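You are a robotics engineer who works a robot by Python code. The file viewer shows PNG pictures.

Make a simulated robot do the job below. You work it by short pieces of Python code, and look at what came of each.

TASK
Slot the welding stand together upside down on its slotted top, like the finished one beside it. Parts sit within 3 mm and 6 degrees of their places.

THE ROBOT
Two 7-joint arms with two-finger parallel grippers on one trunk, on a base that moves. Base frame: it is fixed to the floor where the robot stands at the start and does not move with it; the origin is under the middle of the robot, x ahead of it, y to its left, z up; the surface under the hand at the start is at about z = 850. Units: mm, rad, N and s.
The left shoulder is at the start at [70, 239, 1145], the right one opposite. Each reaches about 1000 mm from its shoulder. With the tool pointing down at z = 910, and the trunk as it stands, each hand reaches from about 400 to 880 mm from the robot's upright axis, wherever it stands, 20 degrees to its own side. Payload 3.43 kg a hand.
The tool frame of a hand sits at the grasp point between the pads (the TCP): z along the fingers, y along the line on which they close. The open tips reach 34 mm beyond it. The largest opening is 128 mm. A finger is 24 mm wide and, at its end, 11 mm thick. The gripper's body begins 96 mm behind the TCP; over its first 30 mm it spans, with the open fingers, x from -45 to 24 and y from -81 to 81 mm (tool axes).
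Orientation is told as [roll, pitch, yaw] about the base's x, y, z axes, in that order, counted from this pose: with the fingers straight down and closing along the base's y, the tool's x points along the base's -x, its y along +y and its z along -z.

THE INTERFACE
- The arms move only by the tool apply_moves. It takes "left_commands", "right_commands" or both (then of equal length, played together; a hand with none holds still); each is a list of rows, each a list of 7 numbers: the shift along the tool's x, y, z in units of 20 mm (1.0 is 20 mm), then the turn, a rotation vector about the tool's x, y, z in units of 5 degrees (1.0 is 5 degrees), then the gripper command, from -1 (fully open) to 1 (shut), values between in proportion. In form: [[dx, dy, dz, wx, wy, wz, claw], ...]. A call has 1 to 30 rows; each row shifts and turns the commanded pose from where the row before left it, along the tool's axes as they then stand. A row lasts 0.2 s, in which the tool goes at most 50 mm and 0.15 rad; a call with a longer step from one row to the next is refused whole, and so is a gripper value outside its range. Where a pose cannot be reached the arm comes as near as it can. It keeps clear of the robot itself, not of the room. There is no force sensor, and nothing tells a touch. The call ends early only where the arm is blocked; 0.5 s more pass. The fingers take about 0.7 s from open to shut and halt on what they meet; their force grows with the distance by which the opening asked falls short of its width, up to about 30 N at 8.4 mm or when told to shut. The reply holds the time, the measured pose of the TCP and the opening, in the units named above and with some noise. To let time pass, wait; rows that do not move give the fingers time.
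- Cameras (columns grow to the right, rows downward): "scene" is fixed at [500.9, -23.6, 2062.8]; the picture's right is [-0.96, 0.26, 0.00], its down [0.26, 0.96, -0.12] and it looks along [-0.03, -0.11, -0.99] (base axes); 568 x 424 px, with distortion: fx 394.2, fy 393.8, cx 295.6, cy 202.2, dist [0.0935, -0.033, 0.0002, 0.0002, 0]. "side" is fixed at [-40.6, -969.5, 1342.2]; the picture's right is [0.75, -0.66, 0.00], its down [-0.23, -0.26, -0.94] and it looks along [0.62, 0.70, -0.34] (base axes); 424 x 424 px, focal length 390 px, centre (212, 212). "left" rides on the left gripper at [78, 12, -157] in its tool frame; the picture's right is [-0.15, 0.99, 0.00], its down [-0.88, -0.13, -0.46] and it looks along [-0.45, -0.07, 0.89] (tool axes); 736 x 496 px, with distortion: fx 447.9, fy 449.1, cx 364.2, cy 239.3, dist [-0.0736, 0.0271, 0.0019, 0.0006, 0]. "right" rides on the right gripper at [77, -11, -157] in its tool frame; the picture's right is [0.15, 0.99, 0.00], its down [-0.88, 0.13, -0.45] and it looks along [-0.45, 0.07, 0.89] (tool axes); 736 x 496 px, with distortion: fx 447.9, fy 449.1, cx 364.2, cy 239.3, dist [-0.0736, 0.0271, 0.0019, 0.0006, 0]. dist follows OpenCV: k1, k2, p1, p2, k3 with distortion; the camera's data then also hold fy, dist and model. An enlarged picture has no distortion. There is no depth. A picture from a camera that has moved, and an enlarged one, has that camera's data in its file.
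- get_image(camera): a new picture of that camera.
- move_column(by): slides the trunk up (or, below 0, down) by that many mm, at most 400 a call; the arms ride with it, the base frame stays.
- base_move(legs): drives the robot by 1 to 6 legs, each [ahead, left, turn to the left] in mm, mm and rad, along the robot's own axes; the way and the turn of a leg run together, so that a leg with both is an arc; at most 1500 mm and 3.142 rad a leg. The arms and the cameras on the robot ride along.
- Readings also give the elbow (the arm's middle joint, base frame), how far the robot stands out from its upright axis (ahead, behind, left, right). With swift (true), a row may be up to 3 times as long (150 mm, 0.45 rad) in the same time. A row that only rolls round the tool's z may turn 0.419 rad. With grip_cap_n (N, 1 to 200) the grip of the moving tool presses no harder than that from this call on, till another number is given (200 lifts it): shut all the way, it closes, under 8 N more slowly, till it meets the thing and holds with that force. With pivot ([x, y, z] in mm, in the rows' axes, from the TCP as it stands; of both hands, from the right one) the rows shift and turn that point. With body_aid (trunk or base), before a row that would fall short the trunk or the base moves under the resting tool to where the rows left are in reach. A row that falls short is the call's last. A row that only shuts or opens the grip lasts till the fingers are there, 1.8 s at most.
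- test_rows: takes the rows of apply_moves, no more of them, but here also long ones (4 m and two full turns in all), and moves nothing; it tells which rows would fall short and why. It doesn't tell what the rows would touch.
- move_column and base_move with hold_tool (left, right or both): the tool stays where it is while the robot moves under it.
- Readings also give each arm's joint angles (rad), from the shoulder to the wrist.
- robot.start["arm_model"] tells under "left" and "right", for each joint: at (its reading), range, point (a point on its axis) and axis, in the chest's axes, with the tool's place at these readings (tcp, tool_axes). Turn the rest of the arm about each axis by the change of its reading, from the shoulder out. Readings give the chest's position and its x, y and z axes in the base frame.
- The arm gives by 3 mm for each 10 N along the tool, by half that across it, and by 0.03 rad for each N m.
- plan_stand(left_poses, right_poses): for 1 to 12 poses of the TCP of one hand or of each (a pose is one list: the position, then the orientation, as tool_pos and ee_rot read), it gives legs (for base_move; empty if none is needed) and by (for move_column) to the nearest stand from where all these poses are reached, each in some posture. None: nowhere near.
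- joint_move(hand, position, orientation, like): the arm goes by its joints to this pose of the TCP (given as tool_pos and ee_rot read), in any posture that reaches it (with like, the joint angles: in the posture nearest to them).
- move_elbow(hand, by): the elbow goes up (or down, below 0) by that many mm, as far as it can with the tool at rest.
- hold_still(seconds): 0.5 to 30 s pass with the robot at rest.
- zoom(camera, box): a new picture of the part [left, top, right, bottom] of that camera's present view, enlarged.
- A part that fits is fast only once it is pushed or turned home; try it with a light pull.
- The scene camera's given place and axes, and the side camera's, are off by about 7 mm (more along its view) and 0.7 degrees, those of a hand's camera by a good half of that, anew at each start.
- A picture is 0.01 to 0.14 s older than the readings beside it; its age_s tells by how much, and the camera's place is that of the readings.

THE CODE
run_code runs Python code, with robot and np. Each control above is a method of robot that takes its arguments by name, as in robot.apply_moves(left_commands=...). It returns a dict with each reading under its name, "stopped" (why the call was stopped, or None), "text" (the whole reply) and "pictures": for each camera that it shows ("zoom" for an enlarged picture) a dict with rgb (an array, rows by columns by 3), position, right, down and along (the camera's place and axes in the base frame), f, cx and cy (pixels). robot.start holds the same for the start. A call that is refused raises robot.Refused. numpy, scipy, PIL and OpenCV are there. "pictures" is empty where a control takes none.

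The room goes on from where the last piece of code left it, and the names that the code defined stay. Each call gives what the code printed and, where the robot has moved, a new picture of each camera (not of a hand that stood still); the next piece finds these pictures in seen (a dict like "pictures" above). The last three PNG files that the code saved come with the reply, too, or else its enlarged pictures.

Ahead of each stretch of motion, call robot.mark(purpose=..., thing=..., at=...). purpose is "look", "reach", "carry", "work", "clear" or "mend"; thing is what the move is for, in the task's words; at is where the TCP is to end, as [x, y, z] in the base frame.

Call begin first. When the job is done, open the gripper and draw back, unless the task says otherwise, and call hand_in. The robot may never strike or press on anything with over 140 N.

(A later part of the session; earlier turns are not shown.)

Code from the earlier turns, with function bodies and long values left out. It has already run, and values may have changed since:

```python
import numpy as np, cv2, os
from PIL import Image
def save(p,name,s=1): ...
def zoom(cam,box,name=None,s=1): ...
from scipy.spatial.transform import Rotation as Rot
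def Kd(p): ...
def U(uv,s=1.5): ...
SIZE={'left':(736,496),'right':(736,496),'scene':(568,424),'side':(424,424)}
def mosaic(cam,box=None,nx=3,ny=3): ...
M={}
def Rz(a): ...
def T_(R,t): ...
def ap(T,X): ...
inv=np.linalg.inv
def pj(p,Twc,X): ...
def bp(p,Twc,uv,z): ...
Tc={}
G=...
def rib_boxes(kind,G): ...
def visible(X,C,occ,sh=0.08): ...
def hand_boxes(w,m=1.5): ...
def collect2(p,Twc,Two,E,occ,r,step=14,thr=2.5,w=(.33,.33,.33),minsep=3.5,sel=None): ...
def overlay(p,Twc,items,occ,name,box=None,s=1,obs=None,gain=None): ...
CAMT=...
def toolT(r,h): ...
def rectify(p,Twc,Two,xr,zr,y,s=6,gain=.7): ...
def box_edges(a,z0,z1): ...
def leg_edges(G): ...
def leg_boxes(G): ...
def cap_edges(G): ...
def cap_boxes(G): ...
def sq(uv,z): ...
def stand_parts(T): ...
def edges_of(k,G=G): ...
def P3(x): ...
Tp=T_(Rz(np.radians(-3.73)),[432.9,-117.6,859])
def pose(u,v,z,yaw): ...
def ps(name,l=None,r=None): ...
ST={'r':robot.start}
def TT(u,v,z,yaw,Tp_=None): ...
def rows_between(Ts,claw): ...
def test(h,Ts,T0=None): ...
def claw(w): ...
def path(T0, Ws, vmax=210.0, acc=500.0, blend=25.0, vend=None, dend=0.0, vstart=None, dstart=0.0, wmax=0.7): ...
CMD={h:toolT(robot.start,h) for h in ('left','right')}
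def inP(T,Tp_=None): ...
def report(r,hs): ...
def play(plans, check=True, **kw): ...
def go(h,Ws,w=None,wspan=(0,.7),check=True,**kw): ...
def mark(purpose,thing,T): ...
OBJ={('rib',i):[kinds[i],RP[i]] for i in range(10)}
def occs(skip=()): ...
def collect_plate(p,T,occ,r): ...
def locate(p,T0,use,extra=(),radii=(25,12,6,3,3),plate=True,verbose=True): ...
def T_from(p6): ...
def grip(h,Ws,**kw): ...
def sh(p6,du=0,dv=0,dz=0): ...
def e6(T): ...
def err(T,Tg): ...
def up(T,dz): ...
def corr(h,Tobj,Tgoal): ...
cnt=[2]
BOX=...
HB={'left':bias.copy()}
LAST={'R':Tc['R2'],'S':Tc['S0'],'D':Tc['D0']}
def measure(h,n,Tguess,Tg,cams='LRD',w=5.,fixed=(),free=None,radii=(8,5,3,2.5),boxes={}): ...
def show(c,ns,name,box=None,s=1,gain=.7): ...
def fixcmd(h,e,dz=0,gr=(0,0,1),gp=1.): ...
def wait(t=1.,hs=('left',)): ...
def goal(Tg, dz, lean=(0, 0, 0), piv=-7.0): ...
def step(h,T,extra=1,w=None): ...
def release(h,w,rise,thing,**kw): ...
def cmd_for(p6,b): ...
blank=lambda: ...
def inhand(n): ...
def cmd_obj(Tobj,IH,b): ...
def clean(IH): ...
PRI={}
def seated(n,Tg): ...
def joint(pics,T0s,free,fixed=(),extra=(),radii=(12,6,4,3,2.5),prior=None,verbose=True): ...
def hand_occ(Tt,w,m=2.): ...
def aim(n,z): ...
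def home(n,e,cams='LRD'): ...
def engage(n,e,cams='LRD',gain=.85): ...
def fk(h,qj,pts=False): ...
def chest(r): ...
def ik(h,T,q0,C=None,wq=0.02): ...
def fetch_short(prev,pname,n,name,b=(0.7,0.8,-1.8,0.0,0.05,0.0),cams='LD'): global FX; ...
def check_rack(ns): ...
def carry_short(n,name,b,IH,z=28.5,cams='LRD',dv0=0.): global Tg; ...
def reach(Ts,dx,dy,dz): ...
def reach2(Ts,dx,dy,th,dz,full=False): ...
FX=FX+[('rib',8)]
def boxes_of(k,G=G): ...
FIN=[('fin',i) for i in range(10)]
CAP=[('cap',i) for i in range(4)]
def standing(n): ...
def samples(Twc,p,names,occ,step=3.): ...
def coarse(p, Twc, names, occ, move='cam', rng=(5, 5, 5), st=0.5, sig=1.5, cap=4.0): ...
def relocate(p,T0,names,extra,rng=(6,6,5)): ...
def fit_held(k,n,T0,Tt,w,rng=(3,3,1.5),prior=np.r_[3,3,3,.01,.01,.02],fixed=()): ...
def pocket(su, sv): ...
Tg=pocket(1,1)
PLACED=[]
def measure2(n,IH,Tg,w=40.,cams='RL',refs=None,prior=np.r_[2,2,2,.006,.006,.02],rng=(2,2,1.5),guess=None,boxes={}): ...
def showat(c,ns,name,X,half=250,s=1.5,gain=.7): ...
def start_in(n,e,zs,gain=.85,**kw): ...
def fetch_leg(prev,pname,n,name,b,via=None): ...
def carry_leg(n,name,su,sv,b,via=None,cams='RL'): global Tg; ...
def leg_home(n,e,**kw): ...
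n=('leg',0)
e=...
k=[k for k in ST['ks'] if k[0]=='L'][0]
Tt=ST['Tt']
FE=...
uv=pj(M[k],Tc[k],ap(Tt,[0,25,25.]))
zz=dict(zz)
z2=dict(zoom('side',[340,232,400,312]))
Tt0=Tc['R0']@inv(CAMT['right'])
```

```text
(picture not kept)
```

```python
G.update(ca=39.4,cb=33.6,c1=14.2,c2=23.7)
r=release('right',56,55,'fourth leg',vmax=150,acc=400)
PLACED.append(('leg',0)); OBJ['leg',0][1]=Tg.copy()
FINL=[m for m in OBJ if m[0]=='fin' and OBJ[m][0] in('leg','cap')]; CAPPED=[]
def reach_cap(n,name,b,w,yaw_add=0.):
    a=e6(OBJ[n][1]); b=np.array(b,float); Wg=cmd_for([a[0]-np.cos(np.radians(a[5]+yaw_add)),a[1]-np.sin(np.radians(a[5]+yaw_add)),40.2,0,0,a[5]+yaw_add],b); mark('reach',name,Wg); HB['right']=b+[0,0,0,-.15,.05,.45]
    g0=inP(Wg); p0=inP(CMD['right']); d=(g0[:2]-p0[:2]); d=d/np.linalg.norm(d)*20
    r=go('right',[sh(p0,d[0],d[1],max(4,204-p0[2])),sh(g0,0,0,166),Wg],w=w,blend=[15,20],vend=70,dend=15); print(r['right_joint angles'])
    T_r=OBJ[n][1].copy(); rest=[k for k in CAP if k!=n and k not in CAPPED]
    e=measure2(n,None,T_r,w=w,cams='R',refs=FX+FIN+FINL+rest+PLACED,prior=np.r_[1,1,.1,.001,.001,.02],rng=(1.5,1.5,0)); print('tool',inP(Tp@ST['Tt'])); return e
n=('cap',1)
e=reach_cap(n,'first cap',(0.3,0.8,2.0,-0.05,0.1,-0.1),54)
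show('R',[n]+FIN+FINL,'a.png',s=.6)
```

```text
right t 183.3 cmd [ -77.36 -137.91  187.04    0.07   -0.11    0.15] meas-cmd [-3.71  0.95 -0.84 -0.24  0.05  0.14] w 55.7 stopped None
right t 187.3 cmd [ 354.67 -306.05   38.2     0.05   -0.1    -9.47] meas-cmd [-0.84  3.43  0.5  -0.34 -0.07  0.14] w 54.6 stopped None
[1.574, 0.571, -1.611, 1.103, -1.555, 1.536, -2.232]
  R73 plate 1 0.0 obj 89 0.68;
bias [-0.49  2.41  2.98 -0.23  0.25  0.35] coarse [0. 0. 0.] in tool [  -2.15   -1.34   49.15 -179.82    0.12 -179.4 ]
err [-0.01 -0.02  0.03  0.01  0.03 -0.15]
tool [ 354.18 -303.64   41.18   -0.18    0.15   -9.13]
at 187 s; pictures: scene, right, side, a.png
```

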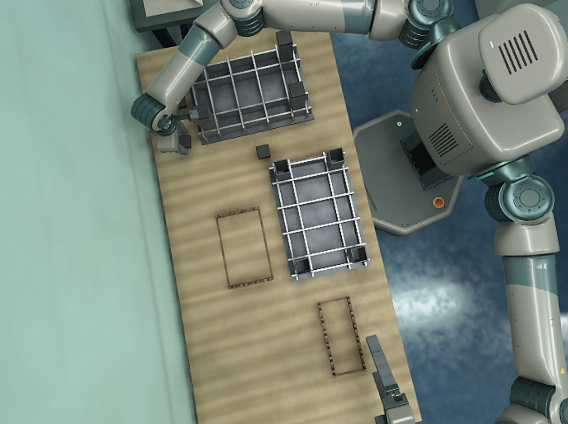

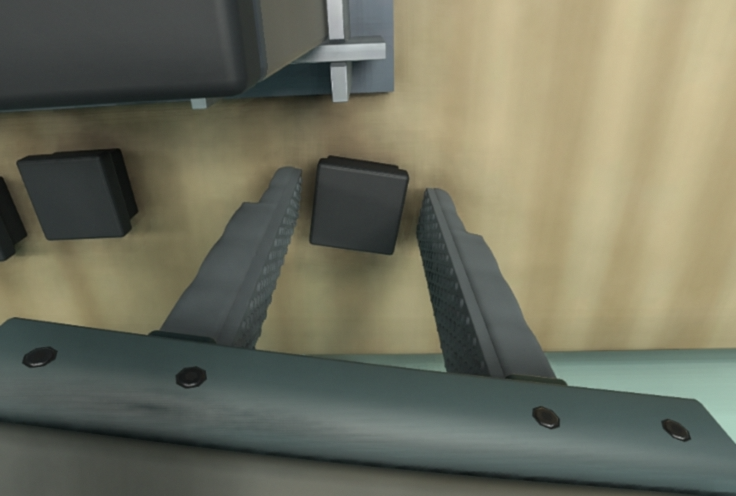

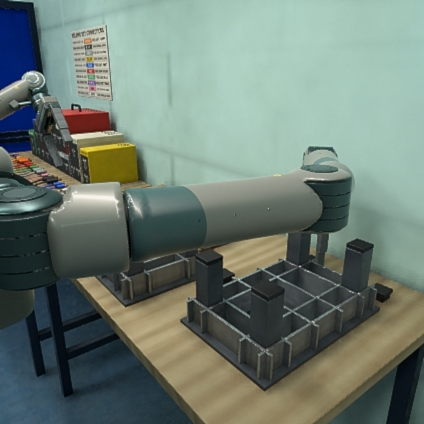

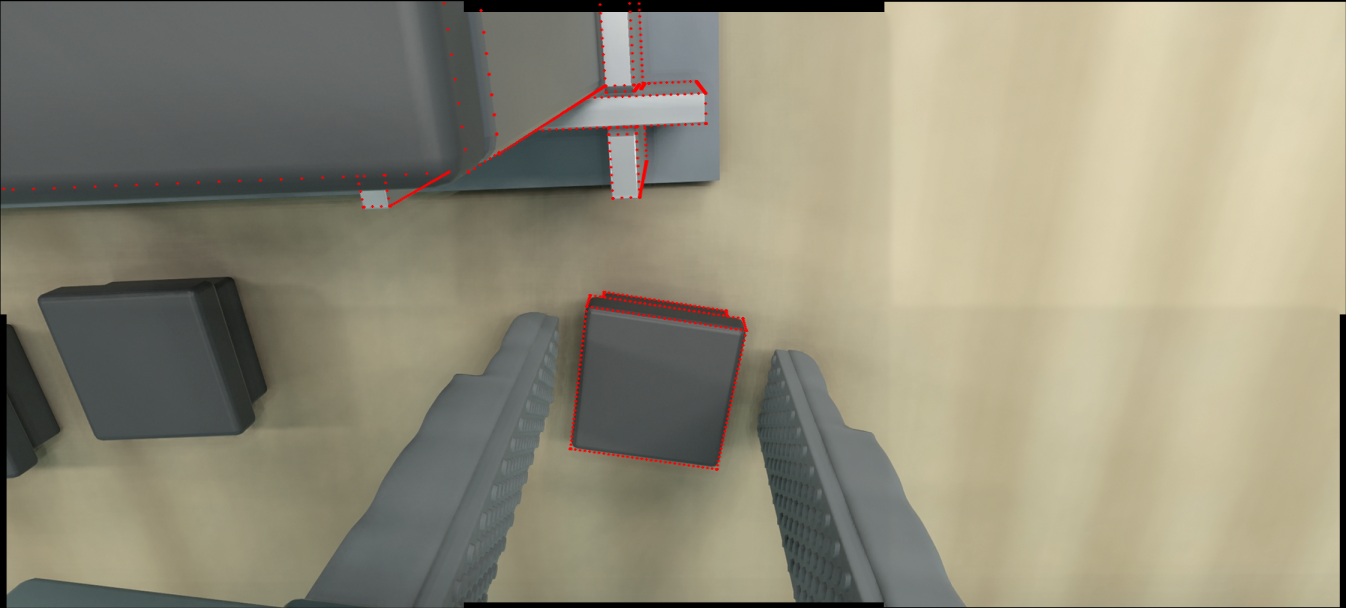

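```python
def grip_cap(n,w):
    X=e6(inv(ST['Tt'])@OBJ[n][1]); zt=inP(Tp@ST['Tt'])[2]
    dz=40.3-zt; dy=X[1]-0.2; dx=X[0]+1.0
    T=CMD['right']@T_(np.eye(3),[dx*.6*(abs(dx)>1.5),dy*.8*(abs(dy)>.8),-dz*(abs(dz)>.5)])
    moved=np.linalg.norm(T[:3,3]-CMD['right'][:3,3])>.01
    r=play({'right':([T,T],[claw(w-4),1.]) if moved else ([T],[1.])}); print('width',r['right_width'])
    T_r=OBJ[n][1].copy(); rest=[k for k in CAP if k!=n and k not in CAPPED]
    return measure2(n,None,T_r,w=40,cams='R',refs=FX+FIN+rest+PLACED,prior=np.r_[2,2,.15,.002,.002,.02],rng=(2,2,0))
e=grip_cap(n,54)
showat('R',[n],'a.png',OBJ[n][1][:3,3]+[0,0,15],220,2,gain=.55)
```

```text
right t 188.3 cmd [ 354.47 -307.27   37.32    0.05   -0.1    -9.47] meas-cmd [-2.8   2.5   1.58 -0.16  0.04  0.02] w 38.8 stopped None
width 38.8
  R74 plate 1 0.0 obj 86 0.53;
bias [-0.81  1.99  3.74  0.08 -0.19  0.26] coarse [ 0.  -0.5  0. ] in tool [  -2.42   -0.07   49.1   179.87   -0.35 -179.69]
err [ 0.36 -0.22 -0.06  0.    0.03  0.2 ]
at 188 s; pictures: scene, right, side, a.png
```

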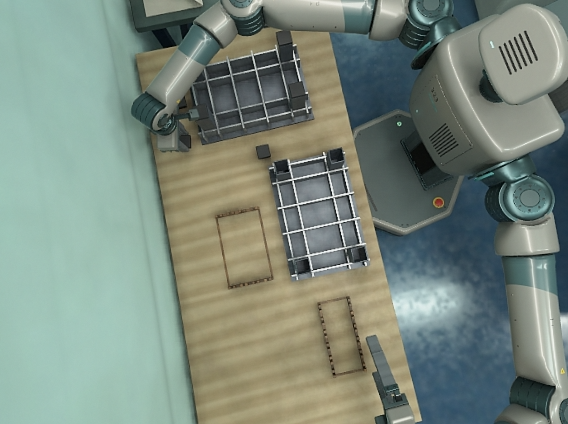

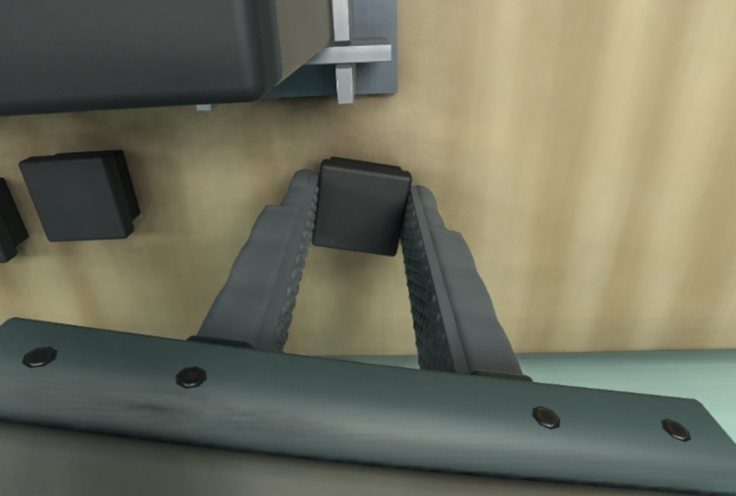

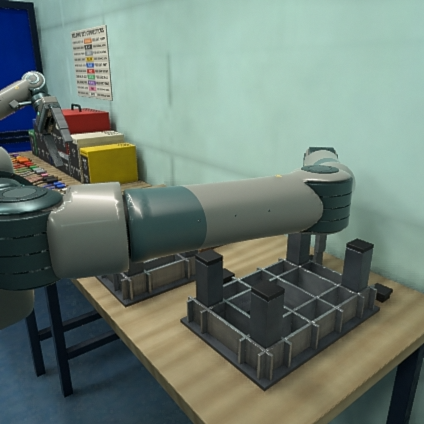

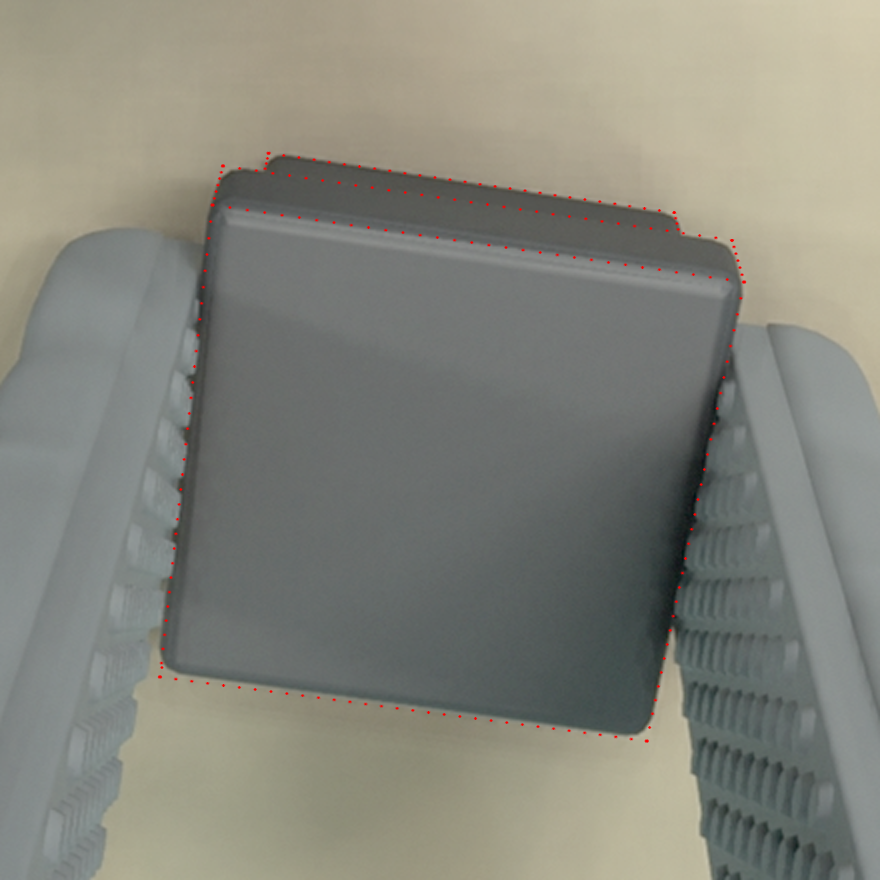

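```python
def measure_cap(n,leg,IH,w=39.,cams='RL',rng=(1.5,1.5,1.),fitleg=True):
    global Tg
    cnt[0]+=1; c_=str(cnt[0]); ks=[c+c_ for c in cams]; refs=FX+[m for m in PLACED if m!=leg and m[0]=='leg']
    for k in list(M):
        if 0<int(k[1:])<cnt[0]-2: del M[k]
    for c,k in zip(cams,ks): M[k]=mosaic(*BOX[c]); M[k].pop('tiles')
    Tt=inv(Tp)@T_from(inP(CMD['right'])+HB['right']); OBJ[n][1]=Tt@IH
    k='R'+c_; Tc[k]=relocate(M[k],Tt@CAMT['right'],FX,[hand_occ(Tt,w,5)],rng=(4,4,4)); Tt=Tc[k]@inv(CAMT['right']); OBJ[n][1]=Tt@IH
    ex=[hand_occ(Tt,w,1)]
    for c,k in zip(cams,ks):
        if c=='L':
            ex.append(hand_occ(LAST['L']@inv(CAMT['left']),128,3)); Tc[k]=LAST['L']=relocate(M[k],LAST['L'],FX,[hand_occ(Tt,w,5),ex[-1]],rng=(4,4,4))
        if c in 'SD': Tc[k]=Tc[c+'0']
    if rng: d,s_=coarse(M['R'+c_],Tc['R'+c_],[n],occs()+ex,move='obj',rng=rng,st=.25); OBJ[n][1]=T_(np.eye(3),d)@OBJ[n][1]
    PRI[leg]=(LEGG[leg],np.r_[.15,.15,.05,5e-4,5e-4,.004])
    joint(ks,Tc,[n,leg],fixed=FX,extra=ex,radii=(5,4,3),prior=np.r_[1,1,1,.002,.002,.01]); del PRI[leg]
    Tt=Tc['R'+c_]@inv(CAMT['right']); b=inP(Tp@Tt)-inP(CMD['right']); b[5]=(b[5]+180)%360-180; HB['right']=b
    ST['Tt']=Tt; ST['ks']=ks; ST['w']=w
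    Tg=OBJ[leg][1]@T_(np.eye(3),[0,0,G['lh']-G['c1']]); e=err(OBJ[n][1],Tg)
    print('bias',b,'in tool',e6(inv(Tt)@OBJ[n][1]),'leg',err(OBJ[leg][1],LEGG[leg])); print('err',e); return e
LEGG={('leg',3):pocket(1,1),('leg',2):pocket(-1,1),('leg',1):pocket(1,-1),('leg',0):pocket(-1,-1)}
def carry_cap(n,name,leg,b,blend0=50,yaw=0.,cams='RL'):
    a=e6(inv(ST['Tt'])@OBJ[n][1]); IH=T_(Rot.from_euler('xyz',[-179.85,-0.05,-179.55],degrees=True).as_matrix()@Rz(np.radians(-yaw)),[a[0],0.1,a[2]])
    Tg=OBJ[leg][1]@T_(np.eye(3),[0,0,G['lh']-G['c1']]); HB['right']=np.array(b,float); Wh=cmd_obj(up(Tg,G['c1']+3),IH,HB['right']); g0=inP(CMD['right']); h0=inP(Wh); print(h0)
    mark('carry',name,sh(h0,0,0,-17))
    r=go('right',[sh(g0,0,0,214-g0[2]),sh(h0,0,0,212-h0[2]),Wh],blend=[blend0,14],vend=50,dend=6); print(r['right_joint angles'],r['right_width'])
    return measure_cap(n,leg,IH,cams=cams)
BOX['L']=('left',[60,0,420,280],3,2)
leg=('leg',3); e=carry_cap(n,'first cap',leg,[0.8,1.0,1.4,-0.2,0.05,0.38])
showat('R',[n,leg],'a.png',Tg[:3,3]+[0,0,15],260,1.4,gain=.55); showat('L',[n,leg],'b.png',Tg[:3,3]+[0,0,15],260,1.4,gain=.55)
```

```text
[ 73.47 135.92 190.7    0.05  -0.1    0.07]
right t 192.7 cmd [ 73.47 135.92 190.7    0.05  -0.1    0.07] meas-cmd [-1.66  1.44  1.1   0.01  0.21  0.11] w 38.8 stopped None
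[1.819, -0.166, -1.522, 1.185, -1.347, 1.665, -1.566] 38.8
  R75 plate 10 0.32 obj 64 0.24;  L75 plate 1 0.0 obj 9 0.17;
bias [ 0.99 -0.02  3.23 -0.26  0.25  0.37] in tool [  -2.9     0.24   50.47 -179.84   -0.14 -179.53] leg [-0.18  0.08  0.   -0.01 -0.02  0.07]
err [ 0.71 -1.03 17.65 -0.04  0.3  -0.1 ]
at 193 s; pictures: scene, right, side, a.png, b.png
```

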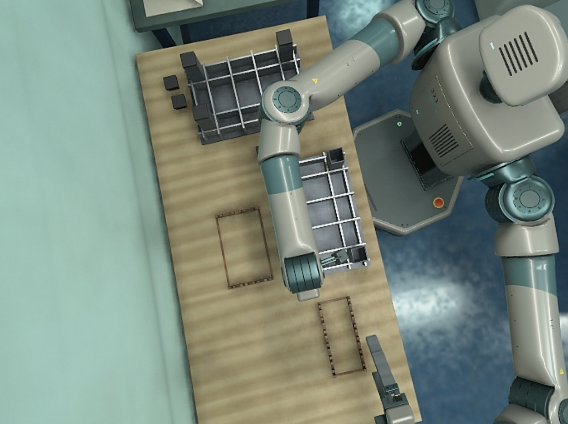

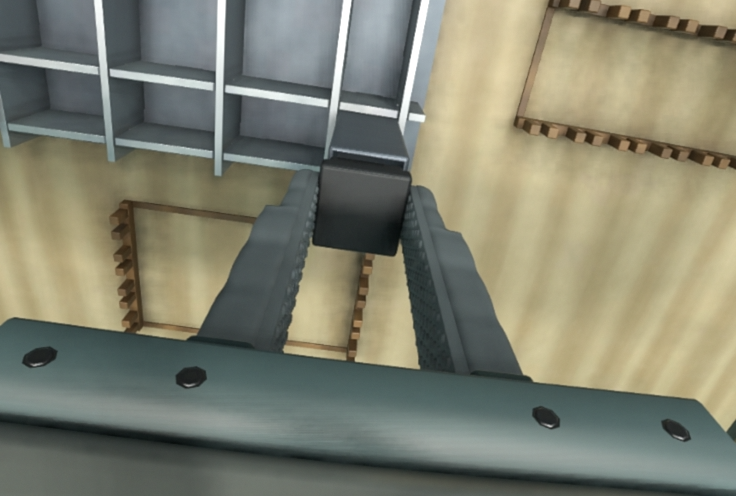

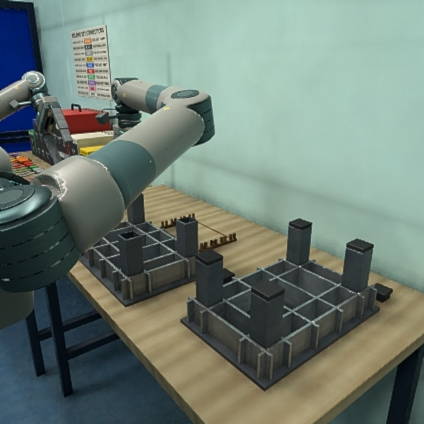

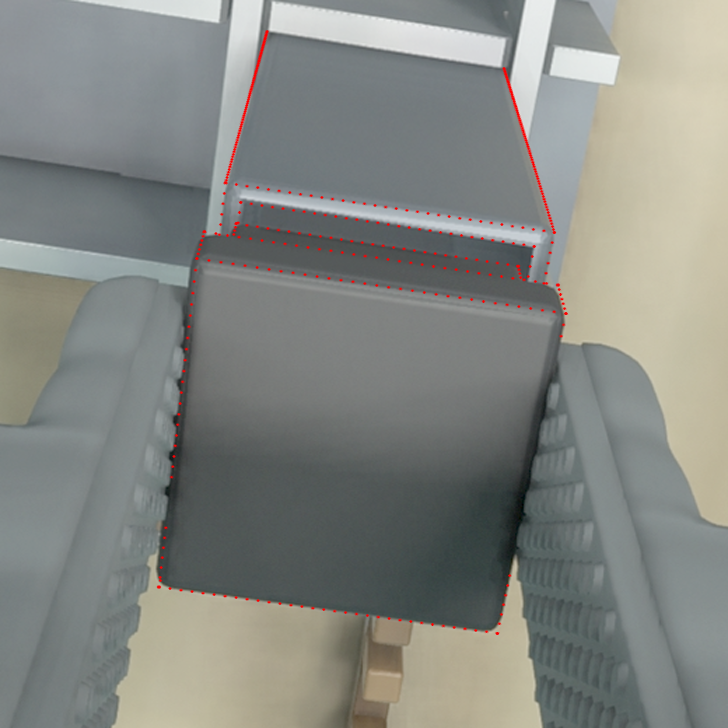

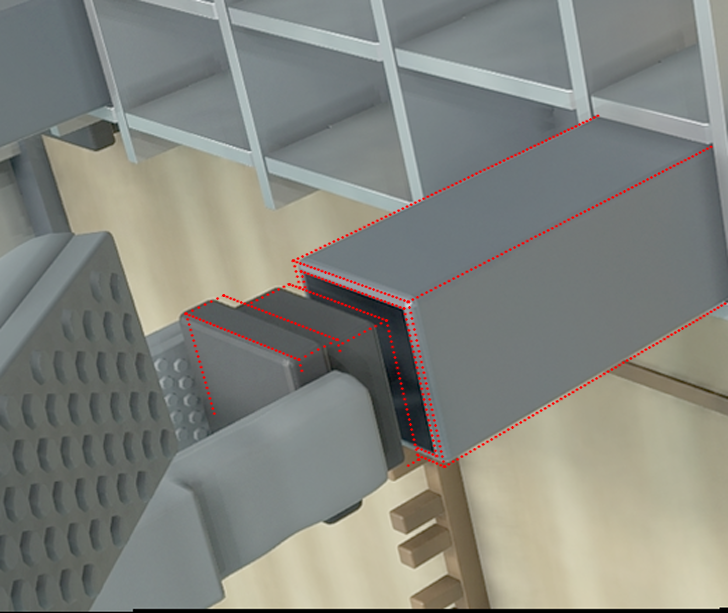

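```python
IH=T_(Rot.from_euler('xyz',[-179.85,-0.1,-179.55],degrees=True).as_matrix(),[-2.45,0.15,49.2])
p6=inP(CMD['right']); d=np.array([-0.3,0.85,0,0,0,0])
r=play({'right':([T_from(p6+d+[0,0,z,0,0,0]) for z in (-1,-3.5,-6.5,-10)],1.)})
e=measure_cap(n,leg,IH,rng=None)
showat('L',[n,leg],'a.png',Tg[:3,3]+[0,0,15],200,1.6,gain=.55)
```

```text
right t 193.9 cmd [ 73.17 136.77 180.7    0.05  -0.1    0.07] meas-cmd [-1.76  2.17  1.5  -0.05  0.21  0.11] w 38.8 stopped None
  R76 plate 8 0.37 obj 60 0.28;  L76 plate 1 0.0 obj 8 0.92;
bias [ 0.83  1.5   2.62 -0.34  0.25  0.37] in tool [  -3.03    0.08   50.73 -179.83   -0.13 -179.64] leg [-0.28  0.22 -0.01 -0.01 -0.03  0.14]
err [ 0.49  0.95  6.79 -0.11  0.3  -0.06]
at 194 s; pictures: scene, right, side, a.png
```

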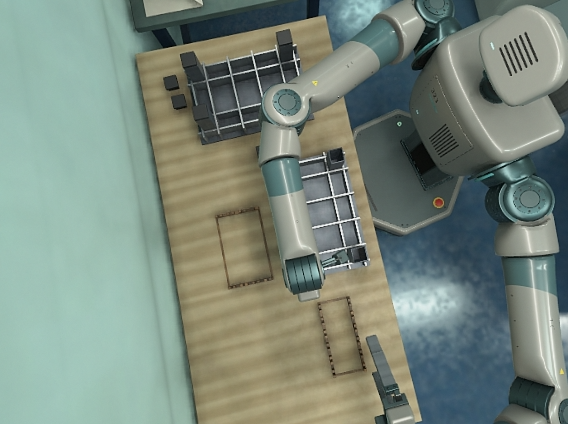

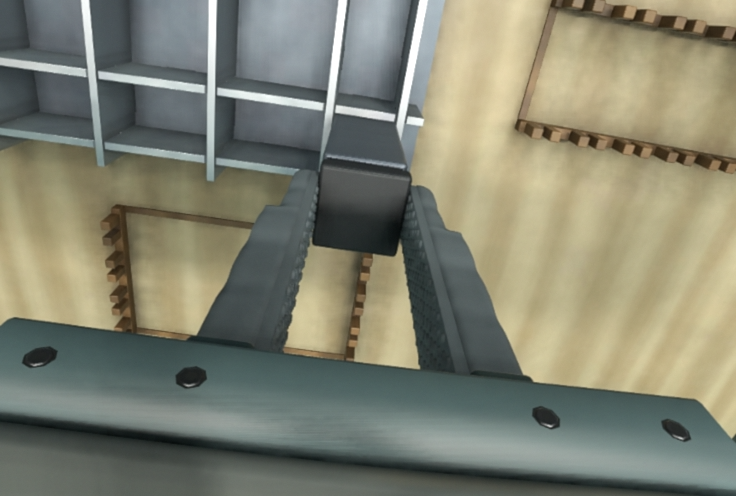

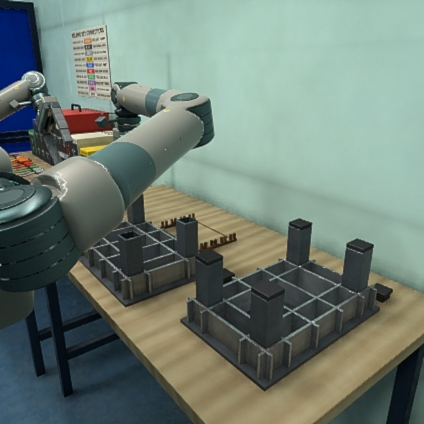

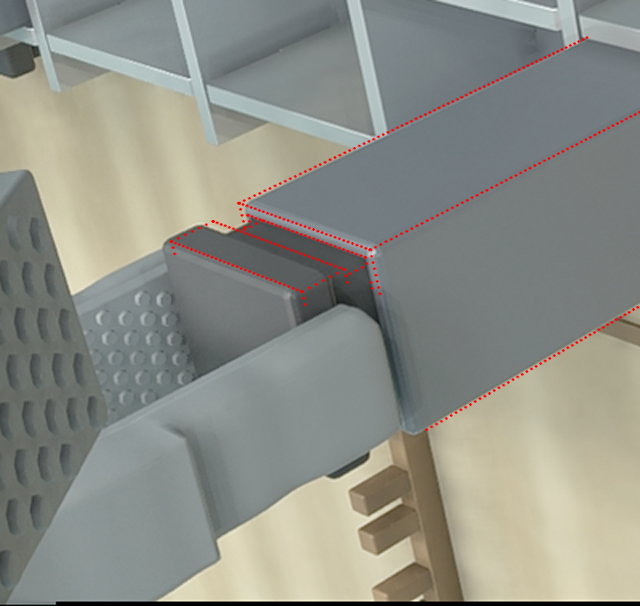

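```python
p6=inP(CMD['right'])
r=go('right',[T_from(p6+[-0.1,-0.45,-11.8,0,0,0])],vmax=22,acc=100)
e=measure_cap(n,leg,IH,rng=None); print(inP(Tp@ST['Tt']))
showat('L',[n,leg],'a.png',Tg[:3,3]+[0,0,15],200,1.6,gain=.55)
```

```text
right t 194.8 cmd [ 73.07 136.32 168.9    0.05  -0.1    0.07] meas-cmd [-0.9   0.16  3.4   0.01  0.04  0.05] w 38.8 stopped None
  R77 plate 6 0.39 obj 62 0.55;  L77 plate 1 0.0 obj 17 0.66;
bias [ 0.96  0.97  5.92 -0.19  0.17  0.38] in tool [  -2.42   -0.04   48.49 -179.84   -0.1  -179.65] leg [-0.06  0.04  0.   -0.    0.   -0.09]
err [-0.29  0.2   0.52  0.03  0.17  0.2 ]
[ 74.03 137.3  174.82  -0.14   0.07   0.45]
at 195 s; pictures: scene, right, side, a.png
```

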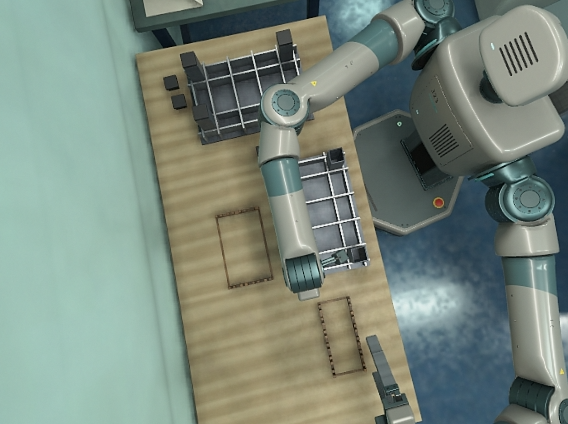

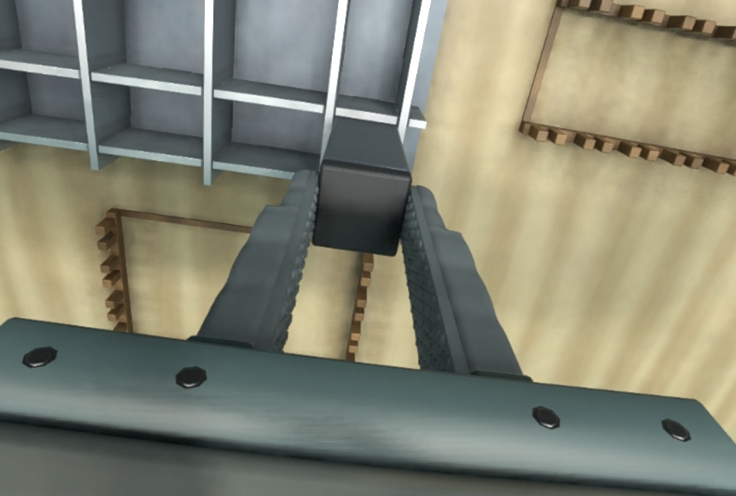

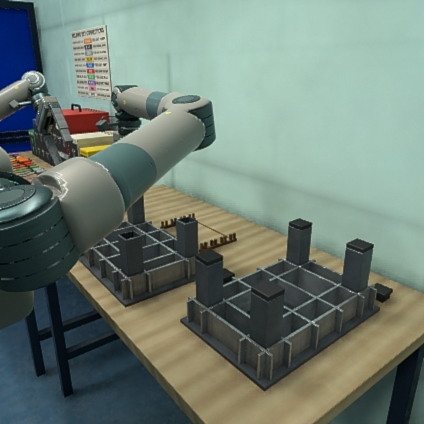

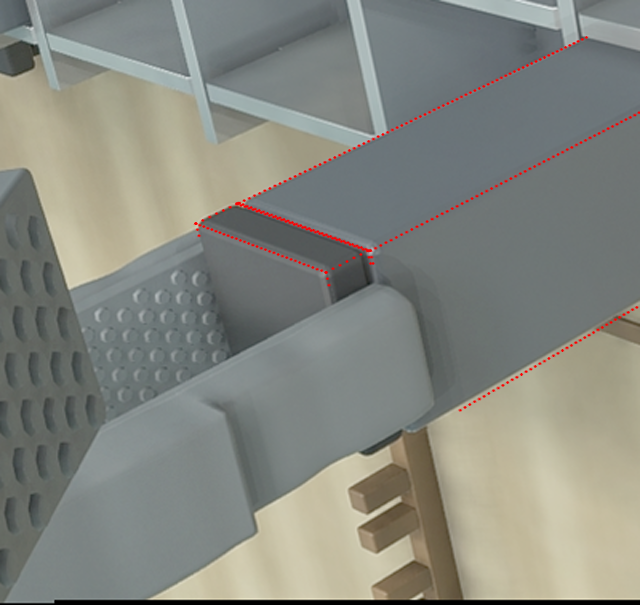

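```python
r=release('right',52,31,'first cap',vmax=150,acc=400)
OBJ[n][1]=Tg.copy(); CAPPED.append(n); PLACED.append(n)
n=('cap',2)
e=reach_cap(n,'second cap',(-0.6,2.0,3.0,-0.1,0.05,-0.1),52)
show('R',[n]+FIN+FINL,'a.png',s=.6)
```

```text
right t 196.3 cmd [ 73.07 136.32 199.9    0.05  -0.1    0.07] meas-cmd [-1.67  1.21  1.4   0.01  0.16  0.05] w 52.0 stopped None
right t 201.2 cmd [ 347.87 -437.16   37.2     0.1    -0.05    2.02] meas-cmd [-0.31  0.24  0.6  -0.04  0.22  0.28] w 52.0 stopped None
[1.573, 0.787, -1.607, 1.148, -1.553, 1.534, -2.608]
  R78 plate 1 0.0 obj 84 0.54;
bias [ 0.37  0.05  2.12 -0.16  0.02  0.42] coarse [ 0.   -0.25  0.  ] in tool [  -0.26    1.91   47.3  -179.94   -0.05 -179.43]
err [ 0.18 -0.11  0.02  0.    0.02 -0.06]
tool [ 348.25 -437.11   39.32   -0.06   -0.03    2.43]
at 201 s; pictures: scene, right, side, a.png
```

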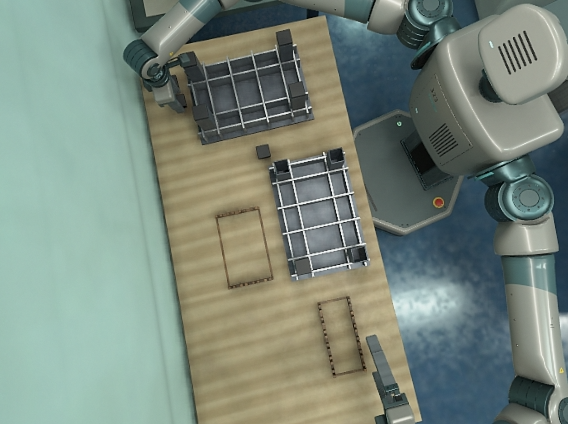

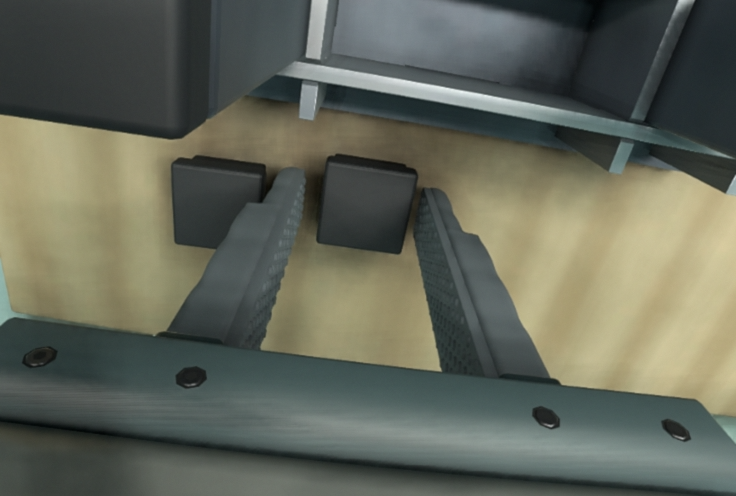

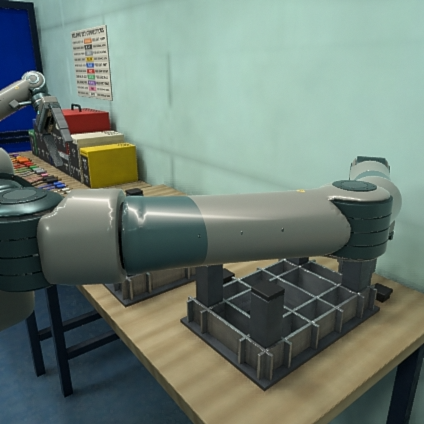

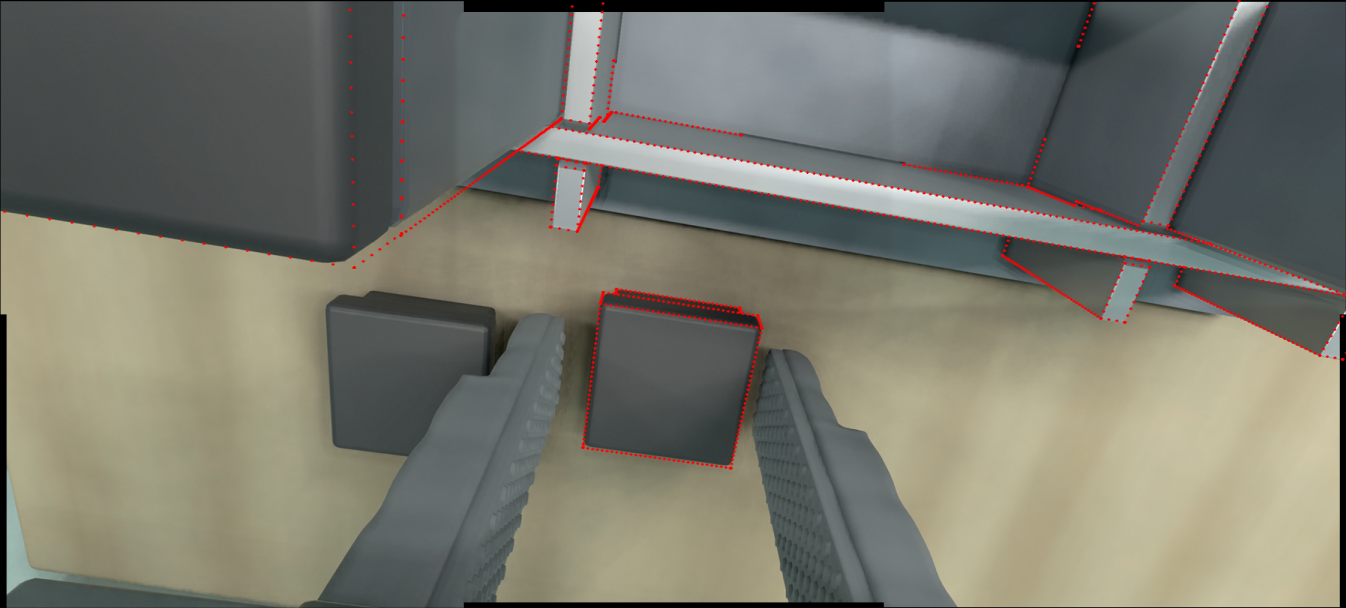

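```python
def grip_cap(n,w):
    X=e6(inv(ST['Tt'])@OBJ[n][1]); zt=inP(Tp@ST['Tt'])[2]
    dz=40.8-zt; dy=X[1]-0.1; dx=X[0]+1.0
    T=CMD['right']@T_(np.eye(3),[dx*.6*(abs(dx)>1.5),dy*.7*(abs(dy)>.9),-dz*(abs(dz)>.6)])
    moved=np.linalg.norm(T[:3,3]-CMD['right'][:3,3])>.01
    r=play({'right':([T,T],[claw(w-4),1.]) if moved else ([T],[1.])}); print('width',r['right_width'])
    T_r=OBJ[n][1].copy(); rest=[k for k in CAP if k!=n and k not in CAPPED]
    return measure2(n,None,T_r,w=40,cams='R',refs=FX+FIN+rest+PLACED,prior=np.r_[2,2,.15,.002,.002,.02],rng=(2,2,0))
def cap_ih(n,yaw=0.):
    a=e6(inv(ST['Tt'])@OBJ[n][1]); return T_(Rot.from_euler('xyz',[-179.85,-0.05,-179.55],degrees=True).as_matrix()@Rz(np.radians(-yaw)),[a[0],0.1,a[2]])
e=grip_cap(n,52); IH=cap_ih(n)
if 37<ST['r']['right_width']<41:
    leg=('leg',2); e=carry_cap(n,'second cap',leg,[0.4,1.2,2.6,-0.3,0.0,0.42],blend0=40)
    print('by grip pose',err(ST['Tt']@IH,Tg))
    showat('R',[n,leg],'a.png',Tg[:3,3]+[0,0,15],260,1.2,gain=.55); showat('L',[n,leg],'b.png',Tg[:3,3]+[0,0,15],260,1.2,gain=.55)
```

```text
right t 202.3 cmd [ 347.83 -435.89   38.68    0.1    -0.05    2.02] meas-cmd [ 0.85  0.25  0.52 -0.21 -0.12  0.22] w 38.8 stopped None
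width 38.8
  R79 plate 1 0.0 obj 87 0.36;
bias [ 0.82 -0.55  2.92 -0.22 -0.25  0.44] coarse [ 1.5 -1.5  0. ] in tool [  -0.82    0.1    49.6  -179.86   -0.33 -179.61]
err [ 1.27 -1.17 -0.01  0.02  0.01  0.21]
[-78.13 135.73 190.     0.15  -0.05   0.03]
right t 207.7 cmd [-78.13 135.73 190.     0.15  -0.05   0.03] meas-cmd [-2.51  0.51  1.7  -0.04 -0.07  0.26] w 38.8 stopped None
[1.892, -0.204, -1.504, 1.559, -1.262, 1.573, -1.161] 38.8
  R80 plate 4 0.1 obj 62 0.31;  L80 plate 1 0.0 obj 18 0.73;
bias [-0.41  0.55  3.44 -0.35 -0.08  0.56] in tool [  -0.83    0.12   49.41 -179.84   -0.17 -179.57] leg [ 0.36 -0.03  0.02  0.01  0.02  0.16]
err [-1.15 -0.63 18.22 -0.04  0.01 -0.  ]
by grip pose [-1.16 -0.65 18.02 -0.05 -0.1  -0.02]
at 208 s; pictures: scene, right, side, a.png, b.png
```

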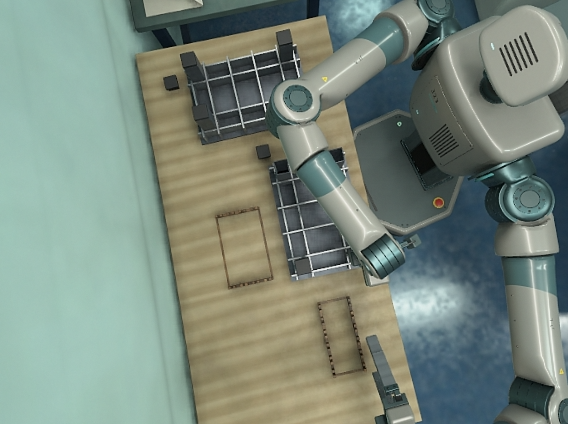

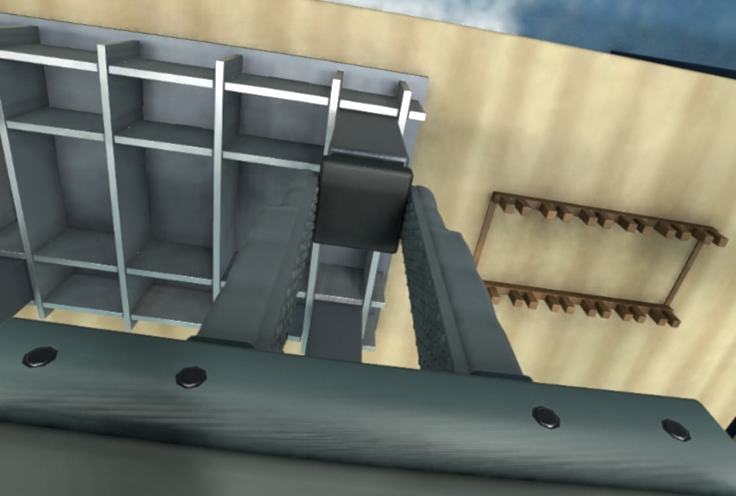

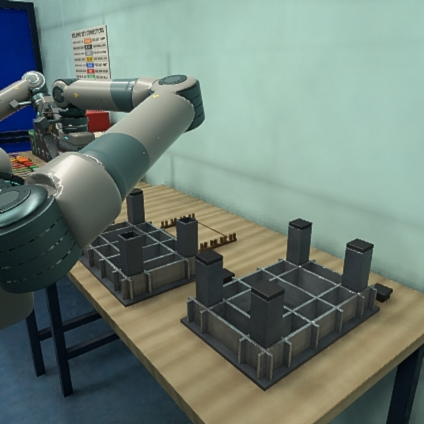

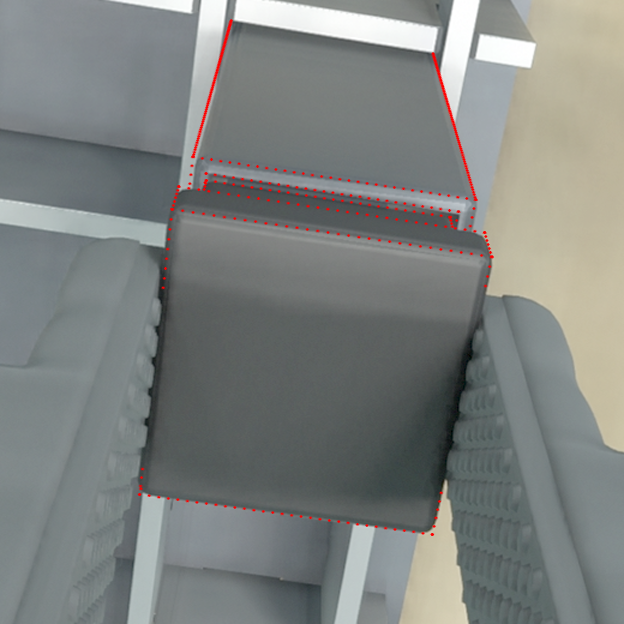

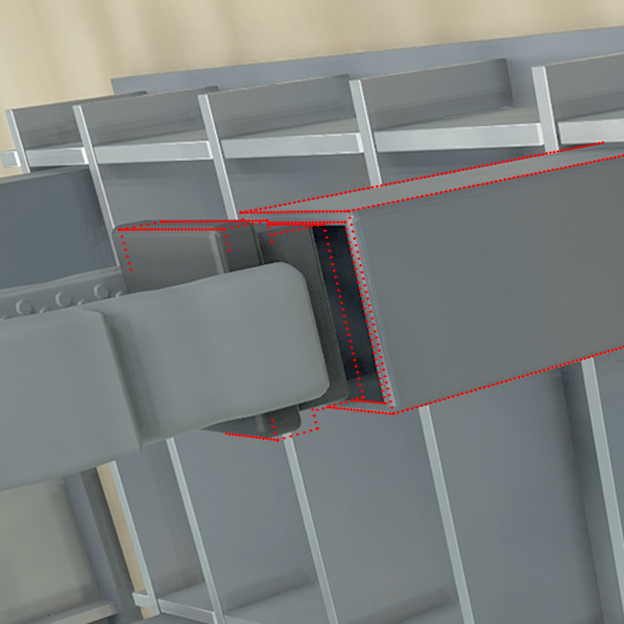

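```python
def seat_cap(n,leg,IH,e,cams='RL'):
    p6=inP(CMD['right']); d=np.r_[-e[0]*.85,-e[1]*.65,0,0,0,0]; z0=e[2]
    play({'right':([T_from(p6+d+[0,0,z-z0,0,0,0]) for z in (max(z0-1,16.3),14.5,11.5,8)],1.)})
    measure_cap(n,leg,IH,rng=None,cams=cams); e=err(ST['Tt']@IH,Tg); e2=err(OBJ[n][1],Tg); print('by grip pose',e)
    if e[2]<10.5 and e2[2]<10.5:
        p6=inP(CMD['right']); go('right',[T_from(p6+np.r_[-e[:2]*.4,-e[2]-3.3,0,0,0])],vmax=22,acc=100)
        measure_cap(n,leg,IH,rng=None,cams=cams); e=err(ST['Tt']@IH,Tg); print('by grip pose',e)
    return e
e=seat_cap(n,leg,IH,e)
showat('L',[leg],'a.png',Tg[:3,3]+[0,0,15],220,1.4,gain=.55)
```

```text
right t 208.8 cmd [-77.15 136.14 179.79   0.15  -0.05   0.03] meas-cmd [-2.13  0.9  -0.59 -0.04 -0.07  0.26] w 38.8 stopped None
  R81 plate 9 0.2 obj 61 0.79;  L81 plate 1 0.0 obj 17 0.82;
bias [-0.05  1.52  1.72 -0.42 -0.09  0.57] in tool [  -0.81    0.08   49.38 -179.83   -0.16 -179.73] leg [ 0.19  0.02  0.   -0.    0.    0.37]
err [ 0.39  0.59  6.33 -0.09  0.02 -0.04]
by grip pose [ 0.4   0.61  6.11 -0.11 -0.09 -0.22]
right t 209.6 cmd [-77.32 135.89 170.38   0.15  -0.05   0.03] meas-cmd [-1.83  0.65  3.72 -0.04 -0.07  0.26] w 38.8 stopped None
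  R82 plate 10 0.26 obj 47 0.51;  L82 plate 1 0.0 obj 14 0.72;
bias [ 0.13  1.11  4.22 -0.34 -0.17  0.57] in tool [  -0.89    0.08   49.51 -179.82   -0.2  -179.83] leg [ 0.34 -0.08  0.02  0.01  0.03  0.23]
err [ 0.35  0.12 -0.71 -0.01 -0.05  0.2 ]
by grip pose [ 0.28  0.14 -0.81 -0.04 -0.2  -0.08]
at 210 s; pictures: scene, right, side, a.png
```

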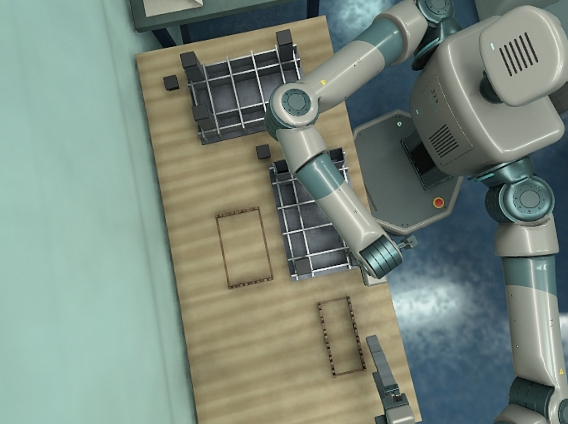

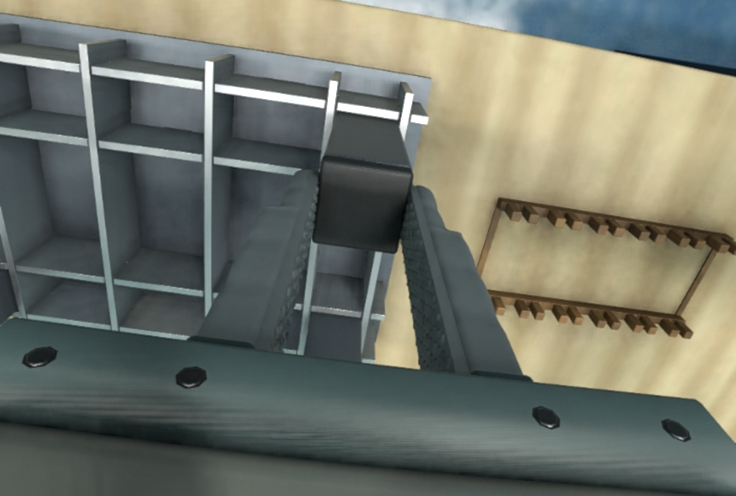

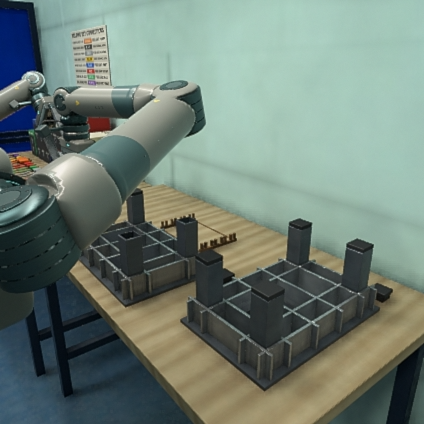

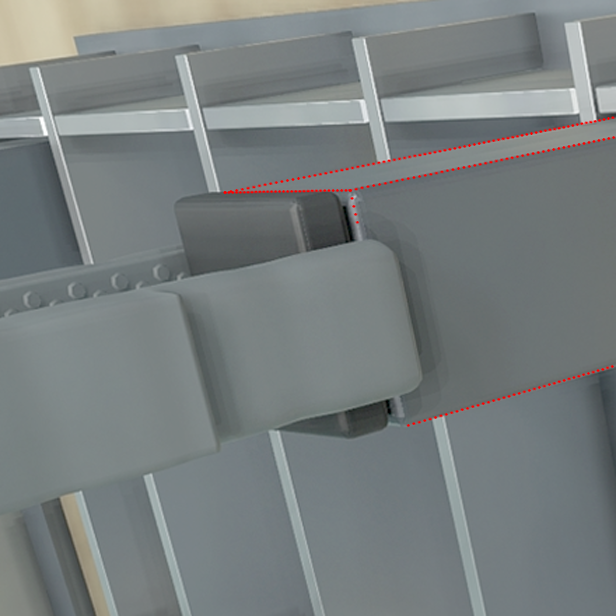

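```python
def zoom_at(cam,Twc,X,hw=30,hh=20):
    p0=robot.get_image(camera=cam)['pictures'][cam]; K,d=Kd(p0)
    uv=cv2.projectPoints(ap(inv(Twc),np.array([X],float)).reshape(-1,1,3),np.zeros(3),np.zeros(3),K,d)[0].ravel()
    W,H=SIZE[cam]; x0=int(np.clip(uv[0]-hw,0,W-2*hw)); y0=int(np.clip(uv[1]-hh,0,H-2*hh))
    z=dict(robot.zoom(camera=cam,box=[x0,y0,x0+2*hw,y0+2*hh])['pictures']['zoom']); z['cx']-=.5; z['cy']-=.5; z['cam']=cam; return z
def capview(cam,Twc,T,s=1.,**kw):
    z=zoom_at(cam,Twc,ap(T,[0,0,142.]),**kw); Tc_=T@T_(np.eye(3),[0,0,125.8])
    overlay(z,Twc,[(Tc_,np.array(box_edges(40,14.2,24.2)),(255,0,0))],[(Tc_,cap_boxes(G)),(T,leg_boxes(G))],'t.png',None,s,gain=.5); return np.array(Image.open('t.png'))
a1=capview('left',LAST['L'],OBJ['leg',2][1],hw=55,hh=37); a2=capview('left',LAST['L'],OBJ['leg',3][1],hw=55,hh=37)
os.remove('t.png'); save(np.hstack([a1,a2]),'a.png')
```

```text
at 210 s; pictures: a.png
```

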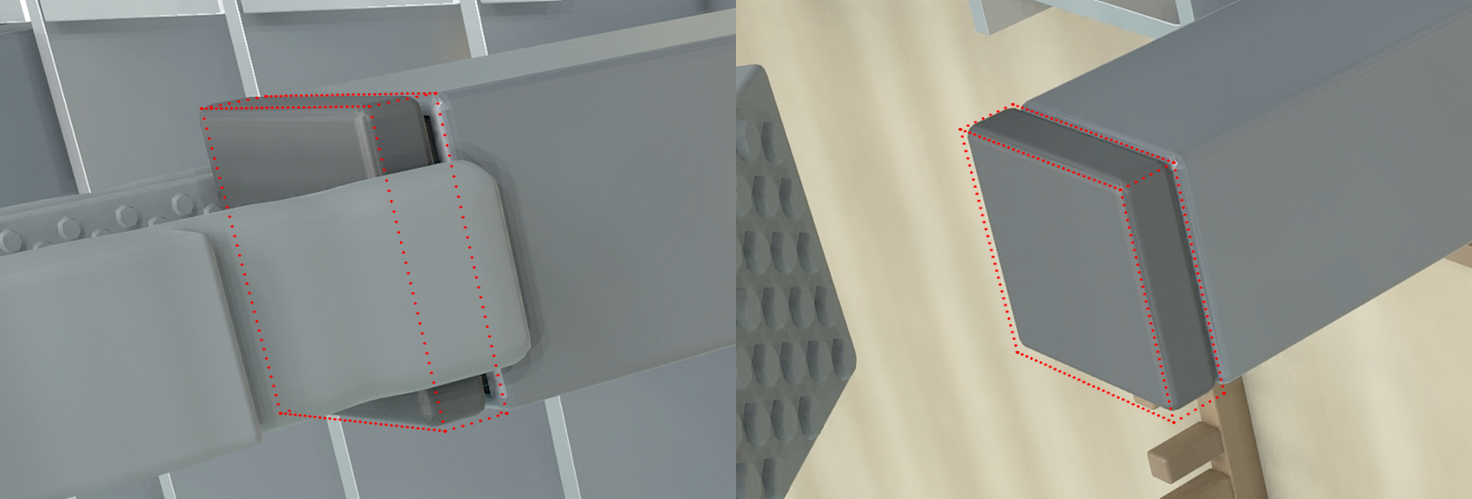

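```python
r=release('right',54,31,'second cap',vmax=150,acc=400)
LAST['L']=relocate(mosaic(*BOX['L']),LAST['L'],FX,[hand_occ(LAST['L']@inv(CAMT['left']),128,3),hand_occ(inv(Tp)@CMD['right'],54,4)],rng=(3,3,3))
a1=capview('left',LAST['L'],OBJ['leg',2][1],hw=55,hh=37); os.remove('t.png'); save(a1,'a.png')
```

```text
right t 211.2 cmd [-77.32 135.89 201.38   0.15  -0.05   0.03] meas-cmd [-2.5   1.61 -0.58 -0.15 -0.01  0.26] w 54.1 stopped None
at 211 s; pictures: scene, right, side, a.png
```

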